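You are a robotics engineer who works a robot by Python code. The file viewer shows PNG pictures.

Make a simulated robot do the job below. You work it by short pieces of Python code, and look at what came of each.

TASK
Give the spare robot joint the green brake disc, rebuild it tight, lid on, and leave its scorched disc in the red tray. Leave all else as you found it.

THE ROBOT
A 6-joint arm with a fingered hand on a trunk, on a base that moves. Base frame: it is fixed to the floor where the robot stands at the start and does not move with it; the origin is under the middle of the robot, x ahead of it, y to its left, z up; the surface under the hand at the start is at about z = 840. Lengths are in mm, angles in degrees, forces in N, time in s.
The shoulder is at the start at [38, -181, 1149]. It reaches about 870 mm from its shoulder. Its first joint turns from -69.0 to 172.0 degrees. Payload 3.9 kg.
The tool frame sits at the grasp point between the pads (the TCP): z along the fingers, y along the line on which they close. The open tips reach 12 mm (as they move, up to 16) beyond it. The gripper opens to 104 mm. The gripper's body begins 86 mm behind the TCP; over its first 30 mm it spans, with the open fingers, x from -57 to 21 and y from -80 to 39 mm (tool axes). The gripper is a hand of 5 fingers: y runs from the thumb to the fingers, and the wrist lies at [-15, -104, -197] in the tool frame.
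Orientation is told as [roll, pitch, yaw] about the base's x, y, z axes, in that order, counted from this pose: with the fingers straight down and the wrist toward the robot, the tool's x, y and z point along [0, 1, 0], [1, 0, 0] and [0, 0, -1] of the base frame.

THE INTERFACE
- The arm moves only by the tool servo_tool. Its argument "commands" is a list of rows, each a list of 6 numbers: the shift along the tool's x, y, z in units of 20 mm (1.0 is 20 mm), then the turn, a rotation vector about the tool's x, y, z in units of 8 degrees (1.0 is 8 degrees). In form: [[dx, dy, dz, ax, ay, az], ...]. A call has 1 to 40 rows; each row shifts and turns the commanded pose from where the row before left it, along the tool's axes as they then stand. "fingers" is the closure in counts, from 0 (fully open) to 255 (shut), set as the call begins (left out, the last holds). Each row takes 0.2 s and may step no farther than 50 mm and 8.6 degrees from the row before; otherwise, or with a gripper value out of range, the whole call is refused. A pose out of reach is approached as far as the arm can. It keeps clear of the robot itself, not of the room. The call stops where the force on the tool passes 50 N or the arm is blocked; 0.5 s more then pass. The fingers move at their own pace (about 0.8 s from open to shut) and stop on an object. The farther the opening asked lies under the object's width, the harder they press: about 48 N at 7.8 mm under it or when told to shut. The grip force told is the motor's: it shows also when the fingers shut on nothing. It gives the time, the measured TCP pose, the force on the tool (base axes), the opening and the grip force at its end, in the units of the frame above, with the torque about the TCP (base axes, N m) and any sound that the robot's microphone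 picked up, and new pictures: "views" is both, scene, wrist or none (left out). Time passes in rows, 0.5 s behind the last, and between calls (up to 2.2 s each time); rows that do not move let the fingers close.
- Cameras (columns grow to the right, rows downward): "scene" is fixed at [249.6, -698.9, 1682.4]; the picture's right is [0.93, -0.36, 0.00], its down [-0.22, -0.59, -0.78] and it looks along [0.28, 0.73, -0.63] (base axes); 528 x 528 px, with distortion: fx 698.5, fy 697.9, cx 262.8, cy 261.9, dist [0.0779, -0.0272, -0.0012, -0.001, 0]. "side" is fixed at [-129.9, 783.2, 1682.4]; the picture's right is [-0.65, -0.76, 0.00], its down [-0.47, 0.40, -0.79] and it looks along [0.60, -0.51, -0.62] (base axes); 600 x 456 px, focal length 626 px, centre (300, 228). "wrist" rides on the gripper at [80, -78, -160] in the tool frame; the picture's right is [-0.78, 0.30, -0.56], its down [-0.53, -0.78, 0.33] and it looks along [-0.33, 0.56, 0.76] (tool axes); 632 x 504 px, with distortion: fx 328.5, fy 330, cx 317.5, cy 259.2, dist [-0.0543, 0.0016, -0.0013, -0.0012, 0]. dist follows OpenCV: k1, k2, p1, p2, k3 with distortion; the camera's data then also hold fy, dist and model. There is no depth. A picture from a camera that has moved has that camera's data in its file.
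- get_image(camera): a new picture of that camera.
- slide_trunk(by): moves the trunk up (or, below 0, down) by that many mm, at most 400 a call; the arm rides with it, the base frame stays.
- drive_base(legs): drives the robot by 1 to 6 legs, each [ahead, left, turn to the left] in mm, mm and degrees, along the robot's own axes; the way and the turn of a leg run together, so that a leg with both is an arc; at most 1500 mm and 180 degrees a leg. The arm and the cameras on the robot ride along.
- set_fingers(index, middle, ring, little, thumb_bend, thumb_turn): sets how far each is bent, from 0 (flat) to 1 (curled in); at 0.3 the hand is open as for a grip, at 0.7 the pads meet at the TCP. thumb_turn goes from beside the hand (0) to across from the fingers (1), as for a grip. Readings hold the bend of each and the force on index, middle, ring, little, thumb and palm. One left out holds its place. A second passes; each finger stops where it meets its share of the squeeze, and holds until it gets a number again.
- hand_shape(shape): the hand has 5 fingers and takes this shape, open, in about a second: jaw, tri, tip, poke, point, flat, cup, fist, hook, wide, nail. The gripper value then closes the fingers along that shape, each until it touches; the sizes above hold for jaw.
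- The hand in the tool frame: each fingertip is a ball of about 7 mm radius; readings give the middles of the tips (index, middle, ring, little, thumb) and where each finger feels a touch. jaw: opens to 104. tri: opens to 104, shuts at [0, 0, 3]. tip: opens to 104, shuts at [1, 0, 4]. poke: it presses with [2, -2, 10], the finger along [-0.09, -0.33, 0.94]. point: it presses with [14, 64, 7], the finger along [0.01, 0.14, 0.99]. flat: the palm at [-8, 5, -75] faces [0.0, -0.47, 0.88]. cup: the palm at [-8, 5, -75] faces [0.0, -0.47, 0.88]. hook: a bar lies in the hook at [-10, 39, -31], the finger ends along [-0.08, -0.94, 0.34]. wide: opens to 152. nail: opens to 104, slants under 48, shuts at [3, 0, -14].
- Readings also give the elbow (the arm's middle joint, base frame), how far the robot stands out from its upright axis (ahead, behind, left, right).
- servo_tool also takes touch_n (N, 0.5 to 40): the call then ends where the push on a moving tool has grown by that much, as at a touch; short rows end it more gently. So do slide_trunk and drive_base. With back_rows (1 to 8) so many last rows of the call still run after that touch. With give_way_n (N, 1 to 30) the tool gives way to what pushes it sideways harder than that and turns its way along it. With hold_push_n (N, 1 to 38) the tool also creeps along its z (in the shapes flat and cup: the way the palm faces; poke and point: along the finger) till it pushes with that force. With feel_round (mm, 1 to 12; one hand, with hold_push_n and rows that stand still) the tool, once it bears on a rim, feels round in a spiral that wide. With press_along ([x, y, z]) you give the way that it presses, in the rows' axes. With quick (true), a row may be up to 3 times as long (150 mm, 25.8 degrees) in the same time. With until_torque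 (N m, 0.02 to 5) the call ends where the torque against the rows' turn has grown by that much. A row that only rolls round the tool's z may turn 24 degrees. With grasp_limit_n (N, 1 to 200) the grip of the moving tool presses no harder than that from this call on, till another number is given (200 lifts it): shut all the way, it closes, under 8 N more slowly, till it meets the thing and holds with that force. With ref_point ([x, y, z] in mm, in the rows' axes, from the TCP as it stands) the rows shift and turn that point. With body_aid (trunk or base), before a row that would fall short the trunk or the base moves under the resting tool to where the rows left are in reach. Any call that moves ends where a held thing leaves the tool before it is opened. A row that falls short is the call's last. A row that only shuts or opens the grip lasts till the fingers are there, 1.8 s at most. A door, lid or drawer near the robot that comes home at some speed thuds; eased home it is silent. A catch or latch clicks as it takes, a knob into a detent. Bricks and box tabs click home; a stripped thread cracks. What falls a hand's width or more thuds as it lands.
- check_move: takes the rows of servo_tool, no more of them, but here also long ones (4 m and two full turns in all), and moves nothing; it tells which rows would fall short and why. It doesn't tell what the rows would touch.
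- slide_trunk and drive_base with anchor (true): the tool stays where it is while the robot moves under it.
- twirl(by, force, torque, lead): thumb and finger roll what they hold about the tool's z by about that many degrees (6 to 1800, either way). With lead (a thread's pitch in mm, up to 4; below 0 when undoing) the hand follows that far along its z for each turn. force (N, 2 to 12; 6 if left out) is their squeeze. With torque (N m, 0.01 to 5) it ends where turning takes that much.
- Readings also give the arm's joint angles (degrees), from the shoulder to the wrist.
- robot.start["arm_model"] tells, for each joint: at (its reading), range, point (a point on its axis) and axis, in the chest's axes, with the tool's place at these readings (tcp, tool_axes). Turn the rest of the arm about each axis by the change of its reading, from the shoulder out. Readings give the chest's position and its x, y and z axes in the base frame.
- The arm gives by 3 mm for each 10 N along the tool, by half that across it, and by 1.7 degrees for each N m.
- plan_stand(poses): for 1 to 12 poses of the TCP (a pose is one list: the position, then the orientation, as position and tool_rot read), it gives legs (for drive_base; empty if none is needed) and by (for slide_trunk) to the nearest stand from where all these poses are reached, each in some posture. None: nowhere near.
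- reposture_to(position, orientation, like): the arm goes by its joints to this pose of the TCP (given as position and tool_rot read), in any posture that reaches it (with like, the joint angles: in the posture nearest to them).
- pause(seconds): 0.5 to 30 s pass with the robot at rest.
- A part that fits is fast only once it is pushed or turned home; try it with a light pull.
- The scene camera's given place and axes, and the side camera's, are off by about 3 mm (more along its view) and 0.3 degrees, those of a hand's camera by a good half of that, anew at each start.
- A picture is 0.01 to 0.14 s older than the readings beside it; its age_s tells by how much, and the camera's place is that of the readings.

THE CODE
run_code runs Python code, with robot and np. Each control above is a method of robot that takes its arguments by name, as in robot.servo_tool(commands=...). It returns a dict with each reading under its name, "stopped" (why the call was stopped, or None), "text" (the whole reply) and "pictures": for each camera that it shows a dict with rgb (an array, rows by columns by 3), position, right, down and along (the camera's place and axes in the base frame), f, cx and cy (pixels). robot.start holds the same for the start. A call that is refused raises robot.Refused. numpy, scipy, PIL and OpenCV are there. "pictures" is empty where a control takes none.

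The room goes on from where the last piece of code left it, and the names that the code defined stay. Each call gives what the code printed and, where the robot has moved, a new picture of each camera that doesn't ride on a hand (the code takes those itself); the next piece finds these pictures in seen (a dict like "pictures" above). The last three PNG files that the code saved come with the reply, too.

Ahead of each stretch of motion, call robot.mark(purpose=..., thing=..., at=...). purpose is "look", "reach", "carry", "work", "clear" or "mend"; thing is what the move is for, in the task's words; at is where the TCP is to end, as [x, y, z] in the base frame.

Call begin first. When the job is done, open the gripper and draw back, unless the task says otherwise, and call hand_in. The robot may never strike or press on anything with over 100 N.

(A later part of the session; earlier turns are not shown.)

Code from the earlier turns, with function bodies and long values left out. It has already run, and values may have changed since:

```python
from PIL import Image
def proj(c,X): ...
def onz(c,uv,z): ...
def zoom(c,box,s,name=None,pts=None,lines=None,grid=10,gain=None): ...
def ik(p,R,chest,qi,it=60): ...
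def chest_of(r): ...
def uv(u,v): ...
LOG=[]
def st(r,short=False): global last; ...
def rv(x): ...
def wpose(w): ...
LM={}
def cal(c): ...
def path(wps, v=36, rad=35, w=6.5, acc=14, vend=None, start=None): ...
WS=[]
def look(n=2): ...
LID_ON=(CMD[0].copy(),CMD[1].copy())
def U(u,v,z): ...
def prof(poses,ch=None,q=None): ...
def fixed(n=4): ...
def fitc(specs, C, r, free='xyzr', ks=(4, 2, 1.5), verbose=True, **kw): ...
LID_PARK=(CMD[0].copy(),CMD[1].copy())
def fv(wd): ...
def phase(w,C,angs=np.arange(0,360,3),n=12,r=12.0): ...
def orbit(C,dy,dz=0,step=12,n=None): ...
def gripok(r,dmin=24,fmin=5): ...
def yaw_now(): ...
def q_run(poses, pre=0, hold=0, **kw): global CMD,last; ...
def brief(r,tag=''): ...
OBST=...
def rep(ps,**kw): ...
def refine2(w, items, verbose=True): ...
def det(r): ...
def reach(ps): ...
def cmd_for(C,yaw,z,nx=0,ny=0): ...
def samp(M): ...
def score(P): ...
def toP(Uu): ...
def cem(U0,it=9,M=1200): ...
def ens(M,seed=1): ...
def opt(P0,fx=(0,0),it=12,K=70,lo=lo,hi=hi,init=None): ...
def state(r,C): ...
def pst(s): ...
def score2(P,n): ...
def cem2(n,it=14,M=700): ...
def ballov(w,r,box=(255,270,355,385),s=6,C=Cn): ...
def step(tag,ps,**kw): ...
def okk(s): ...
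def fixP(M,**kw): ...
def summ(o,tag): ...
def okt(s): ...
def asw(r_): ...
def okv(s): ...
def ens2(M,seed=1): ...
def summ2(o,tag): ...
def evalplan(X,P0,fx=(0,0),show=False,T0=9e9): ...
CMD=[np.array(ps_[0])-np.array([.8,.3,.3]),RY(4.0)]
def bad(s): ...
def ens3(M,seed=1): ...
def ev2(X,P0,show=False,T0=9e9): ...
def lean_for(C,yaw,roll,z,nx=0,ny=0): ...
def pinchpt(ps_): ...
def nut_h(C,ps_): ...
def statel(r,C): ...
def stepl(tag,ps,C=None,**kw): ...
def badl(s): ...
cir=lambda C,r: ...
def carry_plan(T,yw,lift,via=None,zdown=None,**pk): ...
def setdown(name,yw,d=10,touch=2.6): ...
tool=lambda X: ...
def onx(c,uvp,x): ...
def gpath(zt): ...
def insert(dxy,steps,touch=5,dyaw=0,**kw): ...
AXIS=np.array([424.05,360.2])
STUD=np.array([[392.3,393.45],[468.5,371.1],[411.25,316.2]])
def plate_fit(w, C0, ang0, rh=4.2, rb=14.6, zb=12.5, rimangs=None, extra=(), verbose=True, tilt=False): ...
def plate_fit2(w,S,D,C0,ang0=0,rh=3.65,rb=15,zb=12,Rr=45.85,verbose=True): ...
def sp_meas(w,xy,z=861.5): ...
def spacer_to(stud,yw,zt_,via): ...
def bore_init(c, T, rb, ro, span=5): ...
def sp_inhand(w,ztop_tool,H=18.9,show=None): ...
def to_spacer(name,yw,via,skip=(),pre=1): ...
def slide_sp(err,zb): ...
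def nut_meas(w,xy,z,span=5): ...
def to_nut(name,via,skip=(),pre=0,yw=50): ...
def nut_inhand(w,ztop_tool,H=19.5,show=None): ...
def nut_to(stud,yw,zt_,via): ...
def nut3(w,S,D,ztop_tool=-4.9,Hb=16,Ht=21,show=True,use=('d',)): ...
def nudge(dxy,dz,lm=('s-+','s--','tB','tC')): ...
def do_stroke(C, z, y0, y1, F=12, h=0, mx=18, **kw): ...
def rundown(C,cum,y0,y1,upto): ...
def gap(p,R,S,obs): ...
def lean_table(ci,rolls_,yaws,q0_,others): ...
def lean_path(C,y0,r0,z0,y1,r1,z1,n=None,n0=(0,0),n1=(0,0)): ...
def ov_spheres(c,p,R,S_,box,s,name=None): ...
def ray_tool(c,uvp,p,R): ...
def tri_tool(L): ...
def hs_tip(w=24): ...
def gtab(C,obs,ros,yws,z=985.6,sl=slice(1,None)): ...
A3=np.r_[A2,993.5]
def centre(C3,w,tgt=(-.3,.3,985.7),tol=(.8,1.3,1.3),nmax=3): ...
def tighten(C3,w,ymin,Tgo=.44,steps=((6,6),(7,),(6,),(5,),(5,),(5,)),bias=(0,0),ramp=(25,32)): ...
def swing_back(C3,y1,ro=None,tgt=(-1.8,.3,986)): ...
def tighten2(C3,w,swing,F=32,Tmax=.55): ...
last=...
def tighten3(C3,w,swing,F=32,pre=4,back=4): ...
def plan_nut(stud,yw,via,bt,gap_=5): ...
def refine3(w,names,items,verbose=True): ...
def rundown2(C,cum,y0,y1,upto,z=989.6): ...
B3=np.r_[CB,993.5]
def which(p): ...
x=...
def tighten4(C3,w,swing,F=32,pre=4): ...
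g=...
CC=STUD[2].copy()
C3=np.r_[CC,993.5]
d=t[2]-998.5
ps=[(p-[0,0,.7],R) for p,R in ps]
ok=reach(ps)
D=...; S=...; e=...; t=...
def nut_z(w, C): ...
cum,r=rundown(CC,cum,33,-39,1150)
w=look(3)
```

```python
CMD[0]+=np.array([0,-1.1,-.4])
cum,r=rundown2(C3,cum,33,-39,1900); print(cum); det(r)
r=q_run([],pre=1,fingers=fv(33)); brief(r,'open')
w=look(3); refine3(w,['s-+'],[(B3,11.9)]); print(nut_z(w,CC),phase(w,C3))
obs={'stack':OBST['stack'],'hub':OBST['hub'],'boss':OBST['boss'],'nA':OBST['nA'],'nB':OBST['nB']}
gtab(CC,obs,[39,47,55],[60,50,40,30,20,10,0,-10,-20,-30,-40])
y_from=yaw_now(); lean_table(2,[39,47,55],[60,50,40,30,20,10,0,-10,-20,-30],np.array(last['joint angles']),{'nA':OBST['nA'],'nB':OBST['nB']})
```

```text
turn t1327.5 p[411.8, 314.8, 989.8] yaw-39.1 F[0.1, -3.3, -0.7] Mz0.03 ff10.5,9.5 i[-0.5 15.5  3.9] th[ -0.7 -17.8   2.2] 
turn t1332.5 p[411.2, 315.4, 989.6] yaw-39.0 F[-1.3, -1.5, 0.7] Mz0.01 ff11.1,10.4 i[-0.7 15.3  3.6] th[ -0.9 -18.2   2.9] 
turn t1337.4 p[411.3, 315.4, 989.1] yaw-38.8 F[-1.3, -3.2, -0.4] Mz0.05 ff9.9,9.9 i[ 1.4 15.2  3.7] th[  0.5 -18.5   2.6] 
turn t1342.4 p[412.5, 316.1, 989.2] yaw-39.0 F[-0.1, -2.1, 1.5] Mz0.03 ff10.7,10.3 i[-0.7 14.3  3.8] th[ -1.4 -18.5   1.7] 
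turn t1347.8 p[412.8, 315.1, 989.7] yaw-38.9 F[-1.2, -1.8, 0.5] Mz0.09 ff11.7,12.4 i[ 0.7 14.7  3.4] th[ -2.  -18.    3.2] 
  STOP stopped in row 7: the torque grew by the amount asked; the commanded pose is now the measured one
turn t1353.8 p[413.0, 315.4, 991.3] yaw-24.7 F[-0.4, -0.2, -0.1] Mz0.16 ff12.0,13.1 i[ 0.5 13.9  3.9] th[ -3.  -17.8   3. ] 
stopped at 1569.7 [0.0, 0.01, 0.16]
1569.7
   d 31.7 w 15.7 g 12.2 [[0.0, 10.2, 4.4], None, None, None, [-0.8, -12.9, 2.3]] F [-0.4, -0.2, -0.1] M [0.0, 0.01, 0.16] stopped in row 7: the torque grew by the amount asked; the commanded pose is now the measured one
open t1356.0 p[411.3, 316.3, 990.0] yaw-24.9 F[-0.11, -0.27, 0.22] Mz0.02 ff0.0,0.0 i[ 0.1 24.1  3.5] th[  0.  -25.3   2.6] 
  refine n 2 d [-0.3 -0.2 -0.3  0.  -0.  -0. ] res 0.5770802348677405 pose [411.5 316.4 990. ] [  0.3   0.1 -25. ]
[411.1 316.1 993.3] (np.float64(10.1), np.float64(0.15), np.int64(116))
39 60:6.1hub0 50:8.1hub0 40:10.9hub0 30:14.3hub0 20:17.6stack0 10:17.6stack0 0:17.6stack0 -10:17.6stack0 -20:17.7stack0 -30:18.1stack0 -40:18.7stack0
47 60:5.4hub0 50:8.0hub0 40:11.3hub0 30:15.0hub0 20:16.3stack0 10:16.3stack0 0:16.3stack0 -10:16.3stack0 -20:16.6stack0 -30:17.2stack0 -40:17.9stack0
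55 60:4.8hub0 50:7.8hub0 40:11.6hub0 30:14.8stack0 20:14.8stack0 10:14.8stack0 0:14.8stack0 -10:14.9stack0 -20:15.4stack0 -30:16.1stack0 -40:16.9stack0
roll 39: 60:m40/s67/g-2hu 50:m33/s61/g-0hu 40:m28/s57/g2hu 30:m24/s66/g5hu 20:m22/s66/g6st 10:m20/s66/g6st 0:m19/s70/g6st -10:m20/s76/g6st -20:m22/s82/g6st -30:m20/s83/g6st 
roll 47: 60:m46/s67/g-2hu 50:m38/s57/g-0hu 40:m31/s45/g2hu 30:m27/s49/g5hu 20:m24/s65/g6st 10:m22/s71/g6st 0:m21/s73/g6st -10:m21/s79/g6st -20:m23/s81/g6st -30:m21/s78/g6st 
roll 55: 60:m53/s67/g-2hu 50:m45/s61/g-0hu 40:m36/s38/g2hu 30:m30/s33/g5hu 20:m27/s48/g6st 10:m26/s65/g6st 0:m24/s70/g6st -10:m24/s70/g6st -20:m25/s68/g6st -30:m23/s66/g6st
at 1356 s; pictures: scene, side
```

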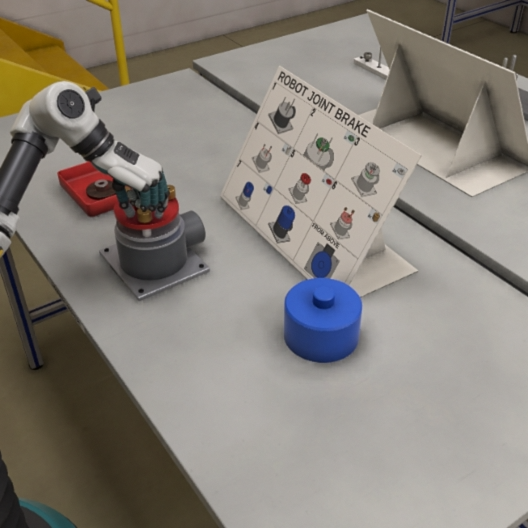

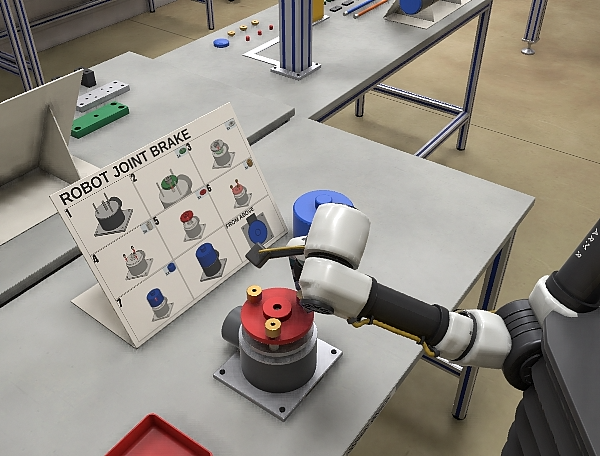

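```python
refine2(w,[(C3,11.9),(B3,11.9)]); CMD[0]=w['pose'][0].copy(); CMD[1]=w['pose'][1].copy(); nh=nut_h(C3,CMD); print(nh)
ps=lean_path(C3,yaw_now(),0,nh[2],33,42,985.6,n0=nh[:2],n1=(-1.5,.1)); ps2=[lean_for(C3,y,42,985.6,-1.5,.1) for y in np.arange(26,-24,-7)]
print(reach(ps+ps2)); ok=reach(ps+ps2[:-1]); print(ok); pr=rep(ps+ps2,S=np.delete(hs_tip(33),[0,4],0))
if ok[0] and pr[:,4].min()>25:
    robot.mark(purpose='work',thing='brass nut: tighten',at=[float(x) for x in ps[-1][0]])
    r=q_run(ps,hold=1,fingers=fv(32)); brief(r,'lean')
    w=look(3); refine2(w,[(C3,11.9)]); print(nut_h(C3,w['pose']),phase(w,C3))
    w,ok=centre(C3,w,tgt=(-1.6,0,985.5),tol=(1.0,1.6,1.8),nmax=2); print(ok,nut_h(C3,CMD),nut_h(C3,w['pose']))
    if ok: w,s=tighten4(C3,w,49)
```

```text
refine n 2 d [-0.1 -0.3 -0.3 -0.   0.   0. ] res 1.1138353726603816 pose [411.7 316.3 990. ] [  0.3   0.1 -24.9]
[ -0.6  -0.3 986.7]
(True, 'every row is in reach')
(True, 'every row is in reach')
rows 21 margin 14.0 smin 57.0 dq 14.0 [(11.7, 'hub', [412.0, 315.0, 988.0]), (17.1, 'stack', [412.0, 315.0, 988.0]), (35.0, 'nB', [412.0, 315.0, 988.0]), (45.9, 'nA', [412.0, 316.0, 990.0])]
lean t1359.6 p[412.1, 317.0, 988.5] yaw32.9 F[0.0, 0.9, -0.5] Mz0.0 ff0.0,0.1 i[-0.2 23.2  3.6] th[  0.4 -24.7   3.2] 
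  refine n 1 d [-0.6  0.6  0.1 -0.  -0.  -0. ] res 0.6115391761539156 pose [411.3 316.5 988.5] [41.8 -0.1 33. ]
[ -2.7  -0.2 986.2] (np.float64(9.4), np.float64(0.14), np.int64(120))
  centred [ -1.8  -0.7 984.9]
True [ -0.4   0.3 984.9] [ -1.8  -0.7 984.9]
t=1363.2 yaw=32.9 T=-0.02 nx=0.0 ny=-0.6 aI=35.4 aT=33.5 e=-0.3 zI=985.3 zT=984.9 rI=16.1 rT=16.6 Fx=0.9 Fy=-1.0 Fz=0.3 g=17.4 fI=14.6 fT=15.7
t=1365.1 yaw=-15.6 T=0.34 nx=-1.7 ny=2.3 aI=-4.1 aT=-2.7 e=0.2 zI=984.8 zT=983.2 rI=14.1 rT=16.9 Fx=4.0 Fy=-3.7 Fz=-0.1 g=32.4 fI=34.1 fT=35.5
      [34.1, 0.0, 0.1, 0.0, 35.5, 0.0] [0.0, 0.2, 0.35]
open t1367.9 p[408.6, 315.6, 987.5] yaw-15.6 F[-0.26, -0.22, 0.21] Mz-0.03 ff0.0,0.0 i[ 0.  23.   4.3] th[ -1.2 -24.7   2.7] 
  at peak (np.float64(13.3), np.float64(0.12), np.int64(120))
  refine n 1 d [ 1.3  1.7  0.7 -0.   0.   0. ] res 0.7875757884976663 pose [409.9 317.1 988.2] [ 42.1   0.  -15.6]
before 10.2 after (np.float64(14.1), np.float64(0.14), np.int64(120)) [ -3.    1.6 986. ]
at 1368 s; pictures: scene, side
```

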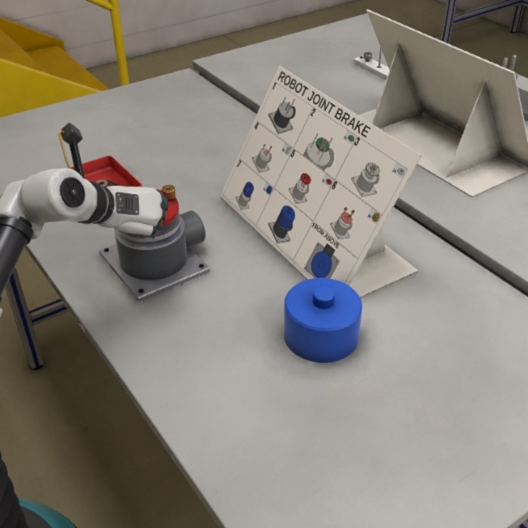

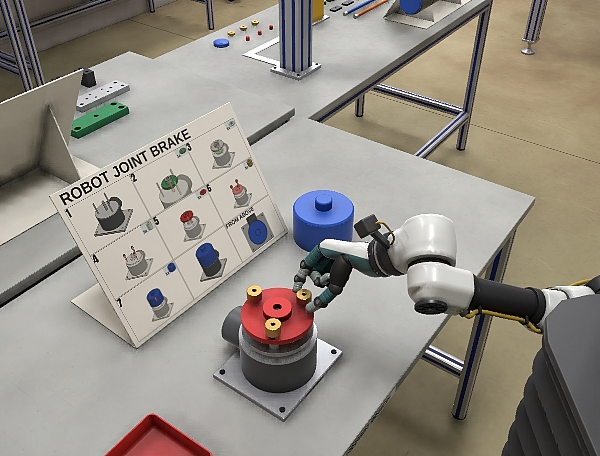

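```python
for w_ in WS:
    tt=w_['r'].get('clock',0)
    if tt<460 and w_['r']['position'][2]>975:
        o=[]
        for k in range(3):
            C_=np.r_[STUD[k],993.5]
            try:
                w2=dict(w_); w2.pop('pose',None); c=cal(w2); u=proj(c,C_)[0]
                if not(30<u[0]<600 and 30<u[1]<480): continue
                px=w2['rgb'][int(u[1])-10:int(u[1])+10,int(u[0])-10:int(u[0])+10].reshape(-1,3).astype(float); m=np.median(px,0)
                if not(m[0]>m[1]>m[2]*1.15 and m[1]>m[0]*.7): continue
                ph=phase(w2,C_)
                if ph[1]>.08 and ph[2]>90: o.append('%s %.1f(%.2f)'%('ABC'[k],ph[0],ph[1]))
            except Exception as ex: pass
        if o: print(tt,o)
print('now',[phase(w,X) for X in (A3,B3,C3)])
zoom(cal(w),(120,130,420,400),4,'w1.png',grid=20,lines=[cir(A3,11.9),cir(B3,11.9),cir(C3,11.9)],gain=.8)
```

```text
33.8 ['A 14.4(0.15)']
95.9 ['A 15.7(0.18)', 'B 14.0(0.16)', 'C 14.9(0.16)']
98.2 ['C 14.3(0.16)']
149.4 ['C 14.3(0.13)']
153.4 ['C 15.9(0.13)']
154.9 ['C 16.4(0.14)']
156.1 ['C 14.5(0.10)']
158.2 ['B 16.2(0.13)']
162.3 ['A 23.8(0.15)']
170.6 ['C 15.7(0.11)']
171.6 ['C 15.3(0.15)']
173.9 ['A 20.4(0.16)']
177.2 ['C 15.6(0.16)']
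178.7 ['C 14.1(0.13)']
203.2 ['B 15.3(0.15)']
204.1 ['B 16.0(0.16)']
205.0 ['A 13.4(0.13)', 'B 16.2(0.15)']
258.3 ['A 23.4(0.19)', 'B 15.3(0.16)']
290.7 ['B 15.3(0.16)', 'C 15.4(0.15)']
301.2 ['C 15.7(0.17)']
306.6 ['C 14.5(0.20)']
308.9 ['B 13.6(0.15)', 'C 14.9(0.17)']
309.4 ['C 12.7(0.12)']
311.6 ['B 13.9(0.18)', 'C 14.9(0.10)']
313.3 ['C 10.6(0.10)']
315.5 ['B 15.4(0.18)', 'C 14.1(0.13)']
318.1 ['B 15.2(0.17)', 'C 14.9(0.10)']
319.5 ['B 13.3(0.13)', 'C 13.9(0.17)']
320.9 ['B 13.2(0.10)', 'C 13.3(0.15)']
322.0 ['B 12.3(0.15)', 'C 11.6(0.13)']
322.5 ['B 12.8(0.11)', 'C 12.4(0.16)']
323.0 ['B 13.0(0.13)', 'C 12.4(0.16)']
323.6 ['B 13.1(0.14)', 'C 12.3(0.16)']
324.2 ['B 11.6(0.11)', 'C 12.5(0.16)']
324.8 ['B 12.0(0.11)', 'C 12.4(0.16)']
325.5 ['B 11.9(0.10)', 'C 12.4(0.16)']
328.8 ['C 14.8(0.16)']
330.4 ['C 14.6(0.14)']
333.0 ['B 21.3(0.11)']
334.3 ['B 19.7(0.13)', 'C 13.1(0.11)']
336.1 ['B 25.8(0.13)', 'C 13.9(0.15)']
337.8 ['B 20.7(0.21)', 'C 14.8(0.15)']
414.4 ['B 1.4(0.10)', 'C 14.1(0.14)']
439.6 ['C 14.9(0.17)']
440.9 ['C 14.4(0.15)']
452.9 ['C 13.4(0.20)']
455.4 ['C 15.1(0.16)']
457.0 ['C 14.6(0.15)']
457.8 ['C 14.4(0.13)']
now [(np.float64(14.5), np.float64(0.15), np.int64(115)), (np.float64(1.8), np.float64(0.05), np.int64(114)), (np.float64(14.1), np.float64(0.14), np.int64(120))]
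at 1368 s; pictures: w1.png
```

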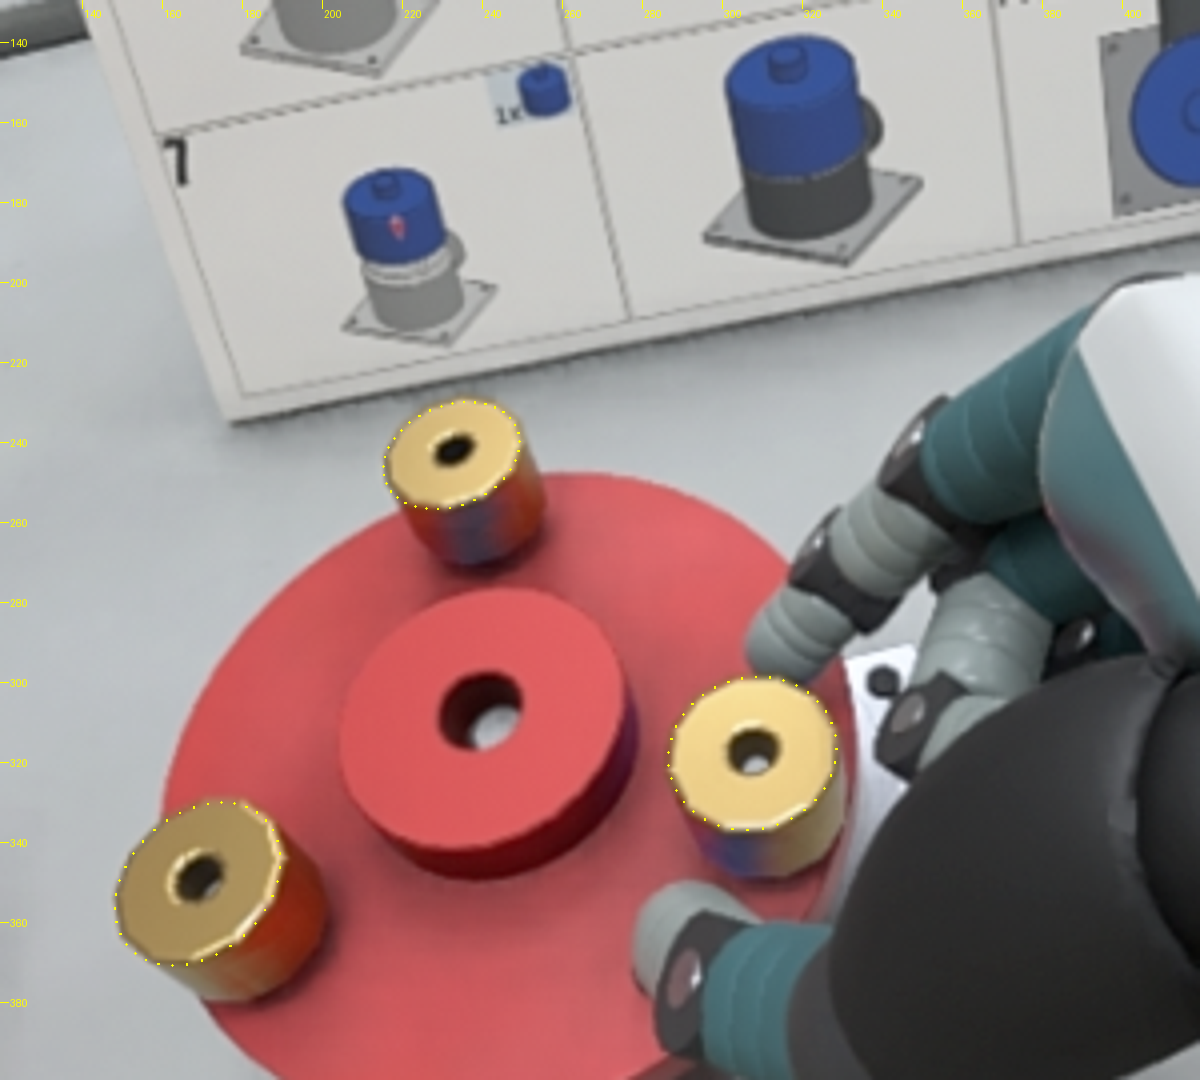

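```python
for r_ in LOG:
    if r_.get('clock',99)<36: print(r_['clock'],r_['shape'],r_['position'],r_['tool_rot'],'F',r_['ft_force'],'M',r_['moment'],'w',r_['grip_width'],'g',r_['grip_force'],r_['finger forces'],r_['fingertips'][0],r_['fingertips'][1],r_['fingertips'][4],r_.get('heard',''),str(r_['stopped'])[:40],r_['robot x, y, heading'],r_['chest position'][2])
print(LID_ON,LID_PARK,LM['knob'])
S,D=fixed(4); cs=cal(S); cd=cal(D)
L=[cir(np.array([641,66,922.]),64),cir(np.array([641,66,939.]),17),cir(np.array([641,66,842.6]),64)]
a=zoom(cs,(270,260,380,370),6,grid=10,lines=L); b=zoom(cd,(275,165,385,275),6,grid=10,lines=L); im=Image.new('RGB',(1320,660)); im.paste(a,(0,0)); im.paste(b,(660,0)); im.save('n.png')
```

```text
3.0 jaw [482.2, -153.4, 1159.7] [0.5, -3.4, 0.4] F [0.0, 0.8, 0.2] M [0.01, -0.01, -0.03] w 103.4 g 0.2 [0.0, 0.1, 0.0, 0.0, 0.1, 0.1] [6.3, 57.8, 2.9] [-11.2, 59.4, 3.5] [0.3, -59.2, 0.9]  None [-1.2, 3.4, 0.2] 1348.6
10.8 jaw [481.0, -272.5, 1105.4] [0.0, 0.0, 1.0] F [0.6, -0.5, 0.6] M [-0.04, -0.02, 0.03] w 103.6 g 0.1 [0.1, 0.0, 0.0, 0.1, 0.0, 0.0] [6.3, 57.8, 2.9] [-11.2, 59.4, 3.5] [0.3, -59.2, 0.9]  None [-1.2, 3.4, 0.2] 1348.5
13.6 jaw [420.7, 373.1, 1103.9] [0.1, 0.1, 51.5] F [0.5, -0.5, 0.3] M [0.05, -0.01, -0.02] w 103.6 g 0.0 [0.0, 0.1, 0.0, 0.0, 0.1, 0.1] [6.3, 57.8, 2.9] [-11.2, 59.4, 3.5] [0.3, -59.2, 0.9]  None [-91.7, 176.2, 50.5] 1348.6
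14.5 tri [420.2, 373.1, 1105.1] [0.1, 0.0, 51.5] F [0.2, -0.1, 0.5] M [0.01, -0.02, -0.02] w 102.0 g 0.1 [0.1, 0.0, 0.0, 0.0, 0.1, 0.0] [7.9, 58.1, 2.8] [-9.1, 59.1, 4.8] [0.3, -59.2, 0.9]  None [-91.7, 176.2, 50.5] 1349.0
15.8 tri [423.2, 358.5, 1053.3] [-0.2, 0.0, 50.2] F [0.4, 0.9, 0.0] M [-0.01, 0.03, 0.0] w 53.0 g 0.0 [0.0, 0.0, 0.0, 0.0, 0.0, 0.1] [9.6, 35.4, 3.9] [-9.3, 34.3, 4.6] [0.4, -32.2, 3.1]  None [-91.7, 176.2, 50.5] 1349.0
17.6 tri [420.8, 359.0, 1016.0] [-0.2, 0.1, 50.2] F [-0.5, -0.2, -0.2] M [-0.01, 0.04, -0.01] w 59.2 g 0.1 [0.0, 0.1, 0.1, 0.1, 0.0, 0.0] [8.8, 37.1, 3.6] [-8.6, 36.2, 4.0] [0.5, -38.4, 3.0]  None [-91.7, 176.2, 50.5] 1349.0
20.1 tri [420.9, 359.2, 1015.9] [-0.2, 0.0, 50.2] F [0.1, 0.2, -0.5] M [0.02, -0.02, 0.01] w 26.0 g 25.6 [12.6, 9.9, 0.1, 0.0, 24.0, 0.0] [9.0, 22.3, 4.2] [-10.1, 23.3, 3.8] [-0.3, -20.1, 2.9]  None [-91.7, 176.2, 50.5] 1349.0
21.4 tri [422.0, 359.3, 1027.9] [-0.2, 0.0, 50.2] F [-0.8, 0.4, -1.4] M [0.01, 0.01, -0.01] w 25.5 g 24.8 [11.9, 10.7, 0.0, 0.0, 23.9, 0.0] [9.0, 22.3, 4.2] [-10.1, 23.3, 3.8] [-0.3, -20.1, 2.9] pop None [-91.7, 176.2, 50.5] 1349.0
25.8 tri [638.9, 63.6, 942.7] [-0.1, -0.1, 25.1] F [-0.5, -0.6, -1.9] M [0.03, -0.05, 0.01] w 24.8 g 24.7 [13.3, 12.2, 0.0, 0.0, 23.7, 0.1] [10.0, 20.8, 3.9] [-8.5, 22.4, 4.2] [-0.3, -20.1, 2.9]  None [-91.7, 176.2, 50.5] 1347.4
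27.6 tri [639.6, 64.5, 932.0] [0.0, -0.1, 25.0] F [-0.8, -0.6, -1.4] M [-0.02, -0.03, -0.03] w 24.8 g 25.4 [14.2, 11.4, 0.0, 0.0, 23.7, 0.0] [10.4, 21.7, 3.5] [-8.5, 22.4, 4.2] [1.0, -19.0, 1.9]  stopped in row 7: the force on the tool  [-91.7, 176.2, 50.5] 1347.4
29.2 tri [639.9, 64.2, 931.7] [-0.1, -0.1, 25.0] F [-0.3, 0.4, -0.1] M [0.01, 0.02, -0.01] w 62.5 g 0.1 [0.1, 0.0, 0.0, 0.1, 0.0, 0.1] [9.7, 38.2, 4.5] [-9.1, 39.0, 4.1] [0.4, -38.2, 2.5]  None [-91.7, 176.2, 50.5] 1347.4
32.9 tri [390.3, 391.9, 1038.2] [0.0, -0.3, 44.8] F [0.0, -0.1, 0.4] M [-0.02, -0.01, -0.03] w 62.5 g 0.0 [0.1, 0.1, 0.0, 0.0, 0.1, 0.0] [9.7, 38.2, 4.5] [-9.1, 39.0, 4.1] [0.4, -38.2, 2.5]  None [-91.7, 176.2, 50.5] 1348.3
33.8 tip [389.8, 392.4, 1038.7] [0.0, -0.3, 44.8] F [-1.0, 0.2, 0.4] M [0.0, -0.03, -0.03] w 98.0 g 0.0 [0.0, 0.1, 0.0, 0.0, 0.0, 0.1] [-0.3, 58.7, 2.7] [-8.4, -2.8, -45.2] [0.4, -59.5, 1.9]  None [-91.7, 176.2, 50.5] 1348.3
35.7 tip [392.9, 392.7, 988.3] [0.0, -0.2, 45.1] F [-0.4, 0.0, 0.5] M [0.0, -0.01, 0.02] w 38.7 g 0.1 [0.1, 0.0, 0.1, 0.0, 0.1, 0.0] [0.2, 26.4, 4.0] [-8.5, -3.8, -47.0] [-0.2, -28.6, 2.7]  None [-91.7, 176.2, 50.5] 1348.3
(array([ 421.2,  359. , 1016. ]), array([[-0.8,  0.6,  0. ],
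       [ 0.6,  0.8, -0. ],
       [ 0. ,  0. , -1. ]])) (array([639.6,  64.5, 932. ]), array([[-0.4,  0.9, -0. ],
       [ 0.9,  0.4, -0. ],
       [ 0. ,  0. , -1. ]])) [ 424.   360.6 1021.7]
at 1368 s; pictures: n.png
```

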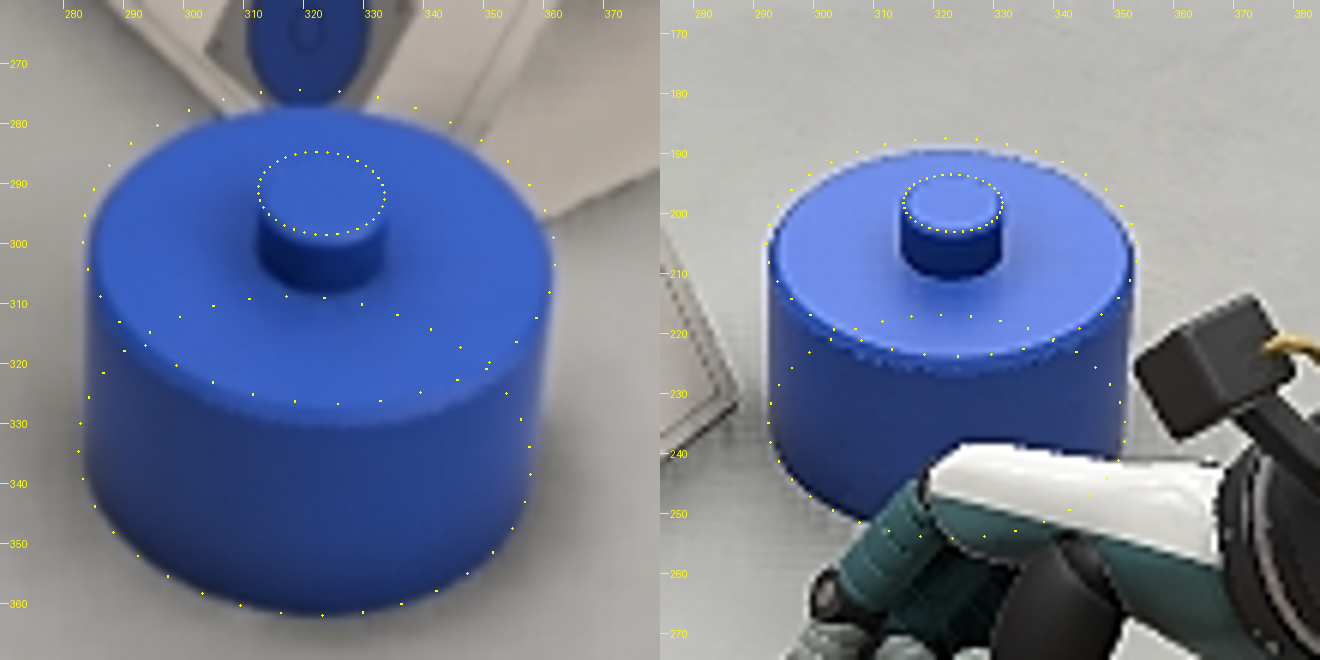

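```python
OBST['nC']=(CC[0],CC[1],12,993.5)
print(uv(CC) if callable(uv) else uv, U(625,160,1100),U(632,50,962),U(636,-88,955))
x=fitc([(cs,np.arange(0,360,10)),(cd,np.arange(0,360,10))],np.array([641,66,938.]),17); KN=x[:3].copy()
x2=fitc([(cs,np.arange(170,330,5))],np.array([641,66,842.6]),64,free='xy')
g=cmd_for([641,66],25,932,0,2.3); pre=(g[0]+[0,0,34],g[1]); print(g[0])
for v2,yw in (([520,220,1020.],10),([540,230,1020.],15),([500,260,1025.],5)):
    ps=path([(CMD[0]+[0,0,34],None),(np.array(v2),yw),(pre[0]+[0,0,18],25),pre],rad=[13,60,14],w=7.5,vend=4)
    print(reach(ps+[g])); pr=rep(ps[1:],S=hs_tip(32),skip=('nC',))
print(pr)
```

```text
Traceback (most recent call last):
  File "code273", line 2, in <module>
    print(uv(CC) if callable(uv) else uv, U(625,160,1100),U(632,50,962),U(636,-88,955))
          ~~^^^^
TypeError: uv() missing 1 required positional argument: 'v'
at 1368 s; pictures: none, as the robot has not moved
```

```python
print(U(625,160,1100),U(632,50,962),U(636,-88,955))
x=fitc([(cs,np.arange(0,360,10)),(cd,np.arange(0,360,10))],np.array([641,66,938.]),17); KN=x[:3].copy()
x2=fitc([(cs,np.arange(170,330,5))],np.array([641,66,842.6]),64,free='xy')
g=cmd_for([641,66],25,932,0,2.3); pre=(g[0]+[0,0,34],g[1]); print(g[0])
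for v2,yw in (([520,220,1020.],10),([540,230,1020.],15),([500,260,1025.],5)):
    ps=path([(CMD[0]+[0,0,34],None),(np.array(v2),yw),(pre[0]+[0,0,18],25),pre],rad=[13,60,14],w=7.5,vend=4)
    print(reach(ps+[g])); pr=rep(ps[1:],S=hs_tip(32),skip=('nC',))
print(pr)
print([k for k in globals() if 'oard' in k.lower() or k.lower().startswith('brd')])
for uv_ in ((220,198),(325,281),(352,290),(417,270)):
    print(uv_,onz(cs,np.array([uv_],float),842.6))
```

```text
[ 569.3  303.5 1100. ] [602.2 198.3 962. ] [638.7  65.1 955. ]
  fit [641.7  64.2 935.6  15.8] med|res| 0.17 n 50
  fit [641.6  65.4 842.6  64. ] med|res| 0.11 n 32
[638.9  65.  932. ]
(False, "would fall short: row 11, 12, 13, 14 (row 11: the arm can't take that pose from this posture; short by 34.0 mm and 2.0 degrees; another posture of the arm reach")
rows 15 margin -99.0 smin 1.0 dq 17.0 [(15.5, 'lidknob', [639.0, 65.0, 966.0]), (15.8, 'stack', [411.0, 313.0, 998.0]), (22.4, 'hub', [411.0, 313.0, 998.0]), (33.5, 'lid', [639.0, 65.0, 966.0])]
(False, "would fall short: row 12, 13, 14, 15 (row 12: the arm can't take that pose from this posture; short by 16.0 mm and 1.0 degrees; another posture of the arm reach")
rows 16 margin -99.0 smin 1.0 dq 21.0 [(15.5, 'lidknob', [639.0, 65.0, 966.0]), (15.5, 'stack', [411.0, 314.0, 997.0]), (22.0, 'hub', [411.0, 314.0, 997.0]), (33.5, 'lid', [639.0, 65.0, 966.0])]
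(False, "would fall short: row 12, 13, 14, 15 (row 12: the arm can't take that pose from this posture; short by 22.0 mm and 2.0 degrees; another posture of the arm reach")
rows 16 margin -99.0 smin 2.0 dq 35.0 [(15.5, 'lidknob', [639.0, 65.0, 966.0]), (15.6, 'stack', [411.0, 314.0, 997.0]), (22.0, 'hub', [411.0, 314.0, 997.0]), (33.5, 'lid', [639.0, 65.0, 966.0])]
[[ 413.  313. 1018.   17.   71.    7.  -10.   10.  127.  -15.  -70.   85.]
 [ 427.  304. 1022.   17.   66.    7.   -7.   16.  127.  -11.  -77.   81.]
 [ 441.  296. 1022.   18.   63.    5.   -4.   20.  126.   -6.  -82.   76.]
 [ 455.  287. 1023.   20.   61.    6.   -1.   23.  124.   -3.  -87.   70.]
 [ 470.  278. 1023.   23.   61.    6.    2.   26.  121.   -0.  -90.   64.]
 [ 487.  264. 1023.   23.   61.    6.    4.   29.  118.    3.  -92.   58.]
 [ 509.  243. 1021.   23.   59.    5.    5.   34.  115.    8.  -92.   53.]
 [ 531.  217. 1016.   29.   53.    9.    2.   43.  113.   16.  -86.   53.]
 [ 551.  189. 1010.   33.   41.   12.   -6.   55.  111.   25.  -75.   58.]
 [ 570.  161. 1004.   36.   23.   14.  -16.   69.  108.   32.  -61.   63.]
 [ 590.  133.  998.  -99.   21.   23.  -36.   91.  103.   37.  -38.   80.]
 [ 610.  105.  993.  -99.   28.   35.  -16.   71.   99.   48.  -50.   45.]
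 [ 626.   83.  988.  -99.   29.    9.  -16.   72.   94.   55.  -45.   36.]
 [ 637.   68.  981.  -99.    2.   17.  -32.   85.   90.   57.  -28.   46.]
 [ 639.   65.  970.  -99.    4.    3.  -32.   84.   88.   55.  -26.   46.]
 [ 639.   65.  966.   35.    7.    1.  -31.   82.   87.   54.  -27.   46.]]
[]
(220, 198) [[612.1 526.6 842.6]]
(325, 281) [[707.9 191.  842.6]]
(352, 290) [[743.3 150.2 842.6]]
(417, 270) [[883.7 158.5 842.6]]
at 1368 s; pictures: scene, side
```

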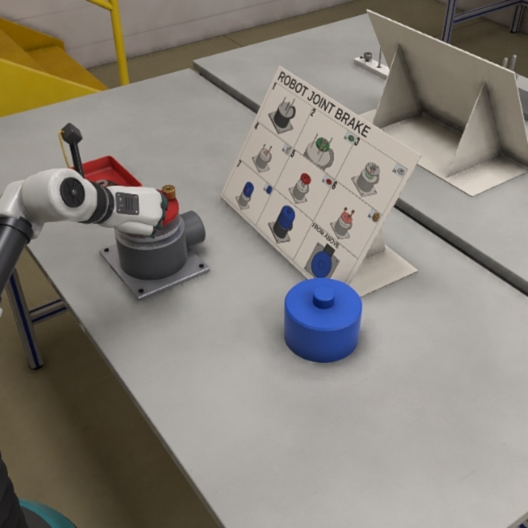

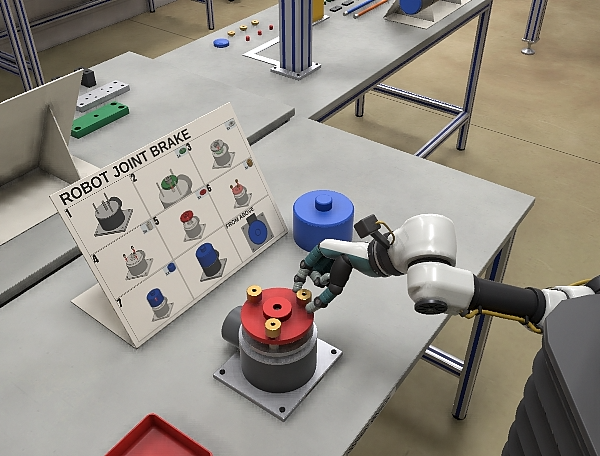

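```python
KN=np.array([641.5,65.3,937.5])
for yw in (-30,-20,-10,0,10,20):
    g=cmd_for(KN,yw,932,0,2.3); pre=(g[0]+[0,0,32],g[1])
    ps=path([(CMD[0]+[0,0,34],None),(np.array([520,220,1015.]),(yw-15)/2),(pre[0]+[0,0,14],yw),pre],rad=[13,60,14],w=7.5,vend=4)
    pr=prof(ps+[g]); qg=None
    print(yw,reach(ps+[g])[0],'margin',pr[:,3].min(),'smin',pr[:,4].min(),'dq',pr[:,5].max(),pr[-2:,4],pr[-1,6:])
```

```text
-30 True margin 12.0 smin 56.0 dq 10.0 [60. 68.] [  6.  47.  78.  10. -77.  77.]
-20 True margin 15.0 smin 49.0 dq 9.0 [54. 65.] [  0.  50.  81.  16. -71.  72.]
-10 True margin 17.0 smin 40.0 dq 9.0 [46. 60.] [ -5.  55.  83.  21. -63.  66.]
0 True margin 17.0 smin 27.0 dq 10.0 [37. 55.] [ -9.  59.  84.  28. -55.  59.]
10 False margin -99.0 smin 0.0 dq 13.0 [26. 48.] [-13.  62.  84.  35. -47.  50.]
20 False margin -99.0 smin 0.0 dq 19.0 [16. 43.] [-15.  66.  83.  45. -40.  37.]
at 1368 s; pictures: scene, side
```

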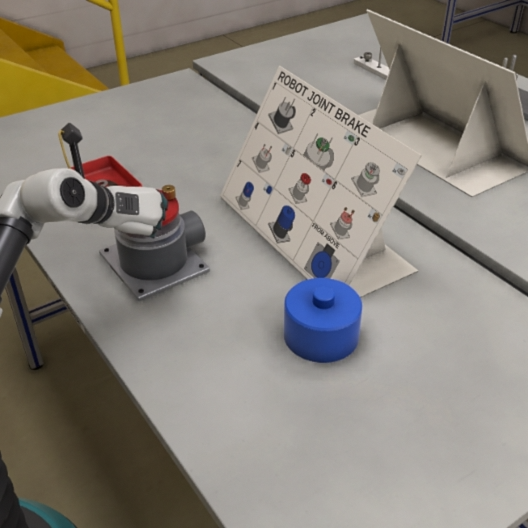

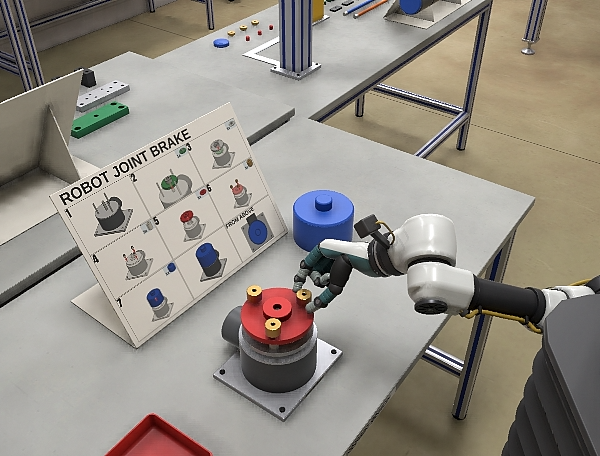

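```python
yw=-15; g=cmd_for(KN,yw,932,0,2.3); pre=(g[0]+[0,0,32],g[1])
psr=path([(CMD[0]+[0,0,34],None),(np.array([520,220,1015.]),-15),(pre[0]+[0,0,14],yw),pre],rad=[13,60,14],w=7.5,vend=4)
pr=rep(psr[1:],S=hs_tip(32),skip=('nC',)); print(reach(psr+[g]))
ch=chest_of(last); q=np.array(last['joint angles'])
for p,R in psr+[g]: q,e=ik(p,R,ch,q)
qg=q.copy()
for y2 in (10,25,40):
  for v1,y1 in (([520,235,1105.],-5),([540,260,1105.],0),([520,235,1105.],-15)):
    on=cmd_for(AXIS,y2,1016,0,2.3); ov=(on[0]+[0,0,80],on[1])
    ps=path([(g[0]+[0,0,35],None),(np.array(v1),y1),(ov[0]+[0,0,10],y2),ov,on],rad=[25,50,8,4],w=7.5,vend=4,start=g)
    pr=prof(ps,q=qg); print(y2,v1,y1,'margin',pr[:,3].min(),'smin',pr[:,4].min(),'dq',pr[:,5].max(),'end',pr[-1,3:5],pr[-5,2:5],reach(psr+[g]+ps[::2])[0] if len(psr)+1+len(ps[::2])<=40 else None)
```

```text
rows 14 margin 16.0 smin 45.0 dq 9.0 [(13.5, 'lidknob', [639.0, 66.0, 964.0]), (15.9, 'stack', [412.0, 313.0, 998.0]), (22.6, 'hub', [412.0, 313.0, 998.0]), (31.5, 'lid', [639.0, 66.0, 964.0])]
(True, 'every row is in reach')
10 [520, 235, 1105.0] -5 margin 2.0 smin 39.0 dq 8.0 end [20. 90.] [1081.   10.   83.] True
10 [540, 260, 1105.0] 0 margin 4.0 smin 45.0 dq 8.0 end [20. 90.] [1082.   10.   83.] True
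10 [520, 235, 1105.0] -15 margin 0.0 smin 43.0 dq 8.0 end [20. 90.] [1081.   10.   83.] True
25 [520, 235, 1105.0] -5 margin 3.0 smin 39.0 dq 8.0 end [21. 82.] [1081.   10.   73.] True
25 [540, 260, 1105.0] 0 margin 5.0 smin 45.0 dq 7.0 end [21. 82.] [1082.   10.   73.] True
25 [520, 235, 1105.0] -15 margin 1.0 smin 43.0 dq 8.0 end [21. 82.] [1080.   10.   73.] True
40 [520, 235, 1105.0] -5 margin 5.0 smin 39.0 dq 8.0 end [22. 75.] [1082.   10.   63.] True
40 [540, 260, 1105.0] 0 margin 6.0 smin 45.0 dq 7.0 end [22. 75.] [1081.   11.   63.] True
40 [520, 235, 1105.0] -15 margin 2.0 smin 43.0 dq 7.0 end [22. 75.] [1079.   11.   64.] True
at 1368 s; pictures: scene, side
```

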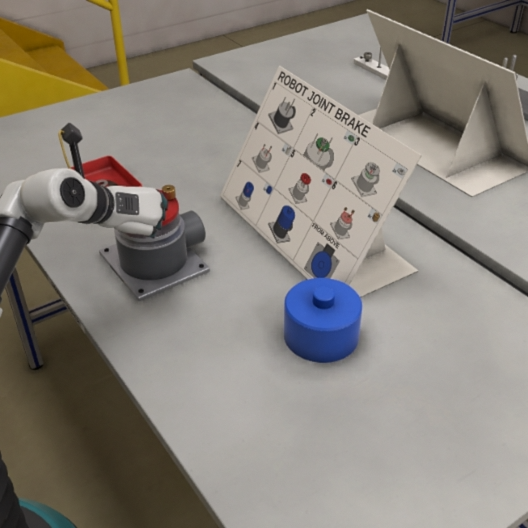

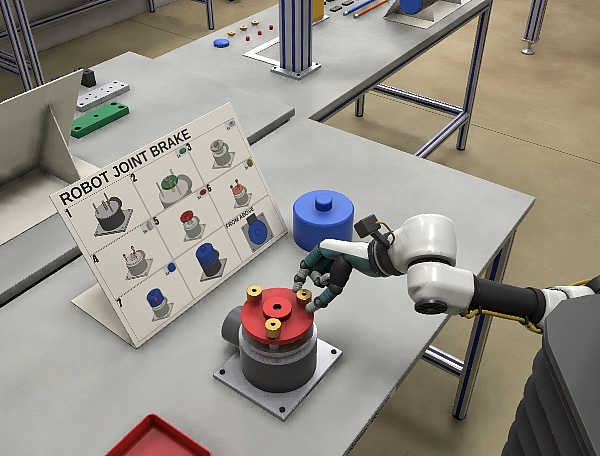

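```python
pre=(g[0]+[0,0,35],g[1])
psr=path([(CMD[0]+[0,0,34],None),(np.array([520,220,1015.]),-15),(pre[0]+[0,0,14],yw),pre],rad=[13,60,14],w=7.5,vend=4)
ok=reach(psr+[g]); print(ok)
if ok[0]:
    robot.mark(purpose='reach',thing='lid',at=[float(x) for x in g[0]])
    r=q_run(psr,fingers=fv(34)); brief(r,'over')
    if not r['stopped']:
        r=st(robot.hand_shape(shape='tri'),short=True)
        w=look(3); c=cal(w); S,D=fixed(3); cs=cal(S); cd=cal(D)
        x=fitc([(c,np.arange(0,360,6))],KN,16.5,free='xyr'); print(wpose(w)[0],CMD[0])
        zoom(c,(130,200,430,460),4,'w1.png',grid=20,lines=[cir(x[:3],x[3]),cir(np.r_[KN[:2],917],64),cir(np.r_[KN[:2],842.6],64)],gain=.7)
```

```text
(True, 'every row is in reach')
over t1371.6 p[639.6, 66.3, 969.1] yaw-14.8 F[0.1, 0.2, 1.0] Mz0.02 ff0.0,0.1 i[-0.5 23.6  3.9] th[ -0.1 -25.    2.8] 
t1372.5 pos[639.7, 66.2, 969.2] rot[0.2, -0.1, -14.8] F[-0.4, 0.7, 0.6] M[-0.02, 0.0, -0.06] w97.5 g0.1
   stops so far: 1, the hardest at 61 N
  fit [643.5  65.  937.5  16.6] med|res| 0.28 n 49
[639.5  66.3 968. ] [639.3  65.9 967. ]
at 1373 s; pictures: scene, side, w1.png
```

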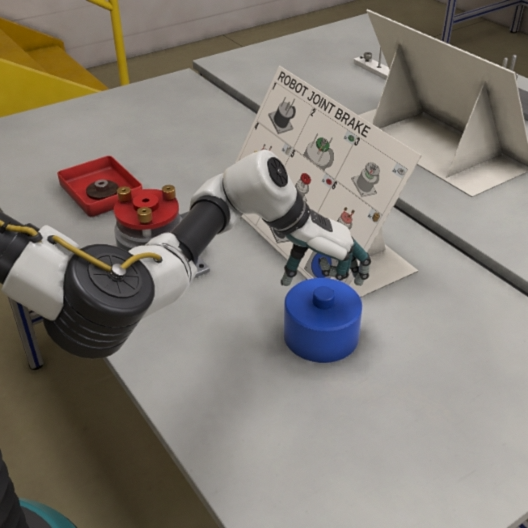

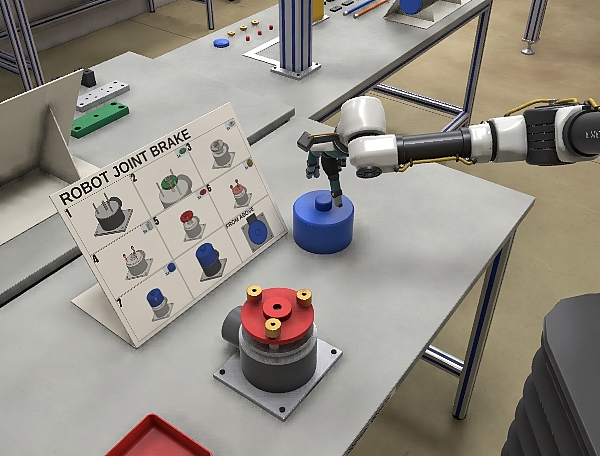

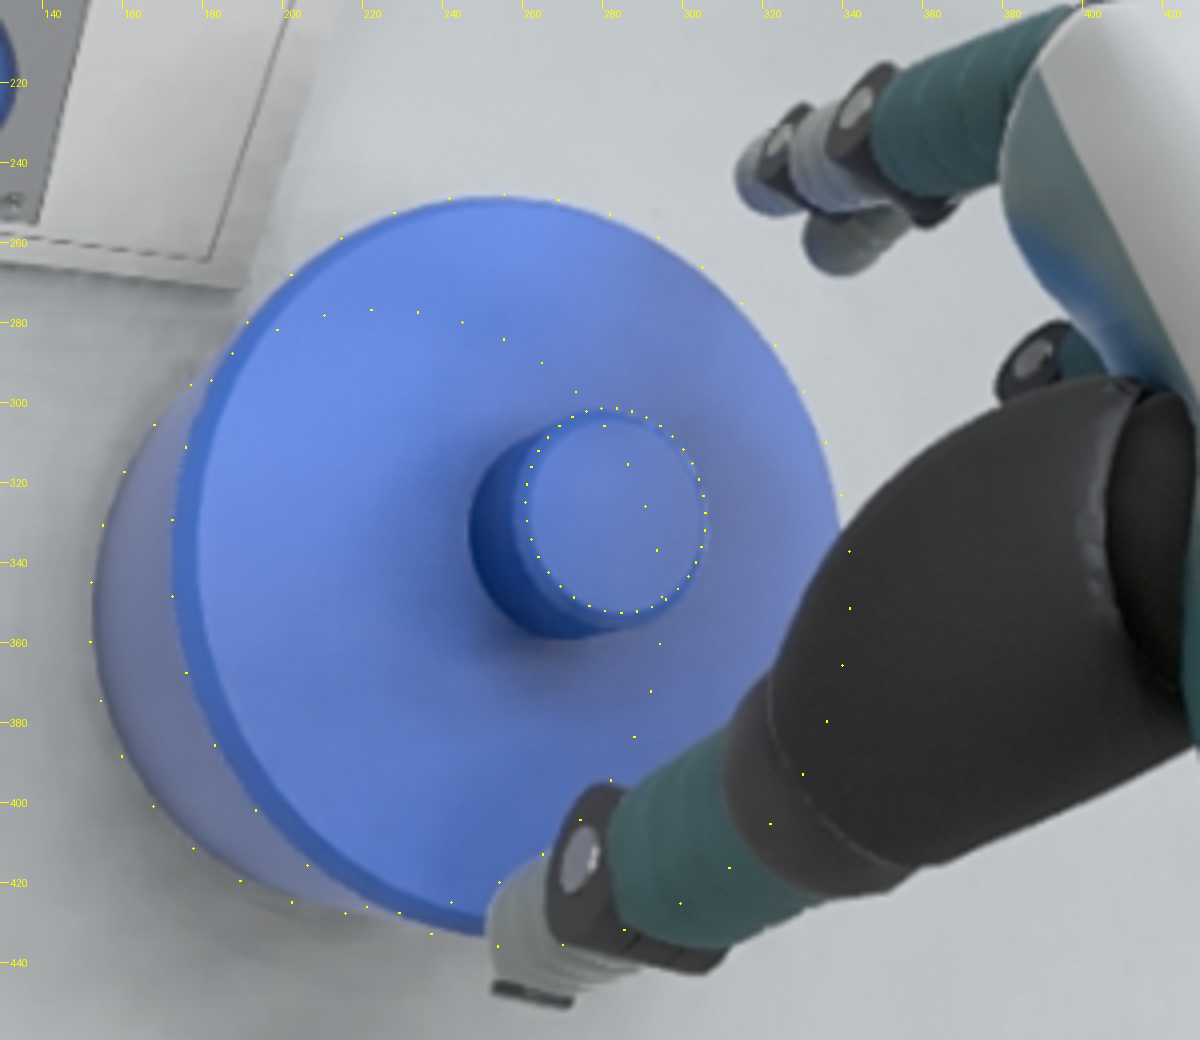

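```python
xb=fitc([(c,np.arange(100,200,3))],np.r_[KN[:2],842.6],64,free='xy',ks=(2.5,1.5)); xt=fitc([(c,np.r_[np.arange(-60,100,4)])],np.r_[KN[:2],916.5],64,free='xyz',ks=(2.5,1.5))
g=cmd_for(KN,-15,930.6,0,2.0); ps=path([g],v=12,acc=6,vend=3)
r=q_run(ps,pre=0,hold=1,fingers=fv(58)); brief(r,'down'); det(r)
w=look(3); c=cal(w); P_=wpose(w)
xb=fitc([(c,np.arange(100,200,3))],np.r_[KN[:2],842.6],64,free='xy',ks=(2.5,1.5)); xk=fitc([(c,np.arange(0,360,6))],np.r_[KN[:2],935.5],17.3,free='xy',ks=(2.5,1.5))
print(P_[0],(xk[:3]-P_[0])@P_[1],(xb[:3]-P_[0])@P_[1])
zoom(c,(130,200,430,460),4,'w1.png',grid=20,lines=[cir(xk[:3],17.3),cir(np.r_[KN[:2],916.5],64),cir(np.r_[KN[:2],842.6],64)],gain=.7)
```

```text
fit [642.4  65.1 842.6  64. ] med|res| 0.08 n 29
  fit [642.2  64.9 914.3  64. ] med|res| 0.1 n 40
down t1374.4 p[640.2, 66.3, 931.2] yaw-14.8 F[-0.1, -0.3, -0.7] Mz0.04 ff0.0,0.0 i[ 9.4 35.9  3.9] th[  0.4 -37.4   3.4] 
   d 73.3 w 58.1 g 0.0 None F [-0.1, -0.3, -0.7] M [-0.02, 0.01, 0.04] None
  fit [642.2  65.1 842.6  64. ] med|res| 0.1 n 29
  fit [641.9  65.3 935.5  17.3] med|res| 0.4 n 56
[640.2  66.  930.6] [-0.2  1.8 -4.9] [-0.5  2.1 88. ]
at 1374 s; pictures: scene, side, w1.png
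```

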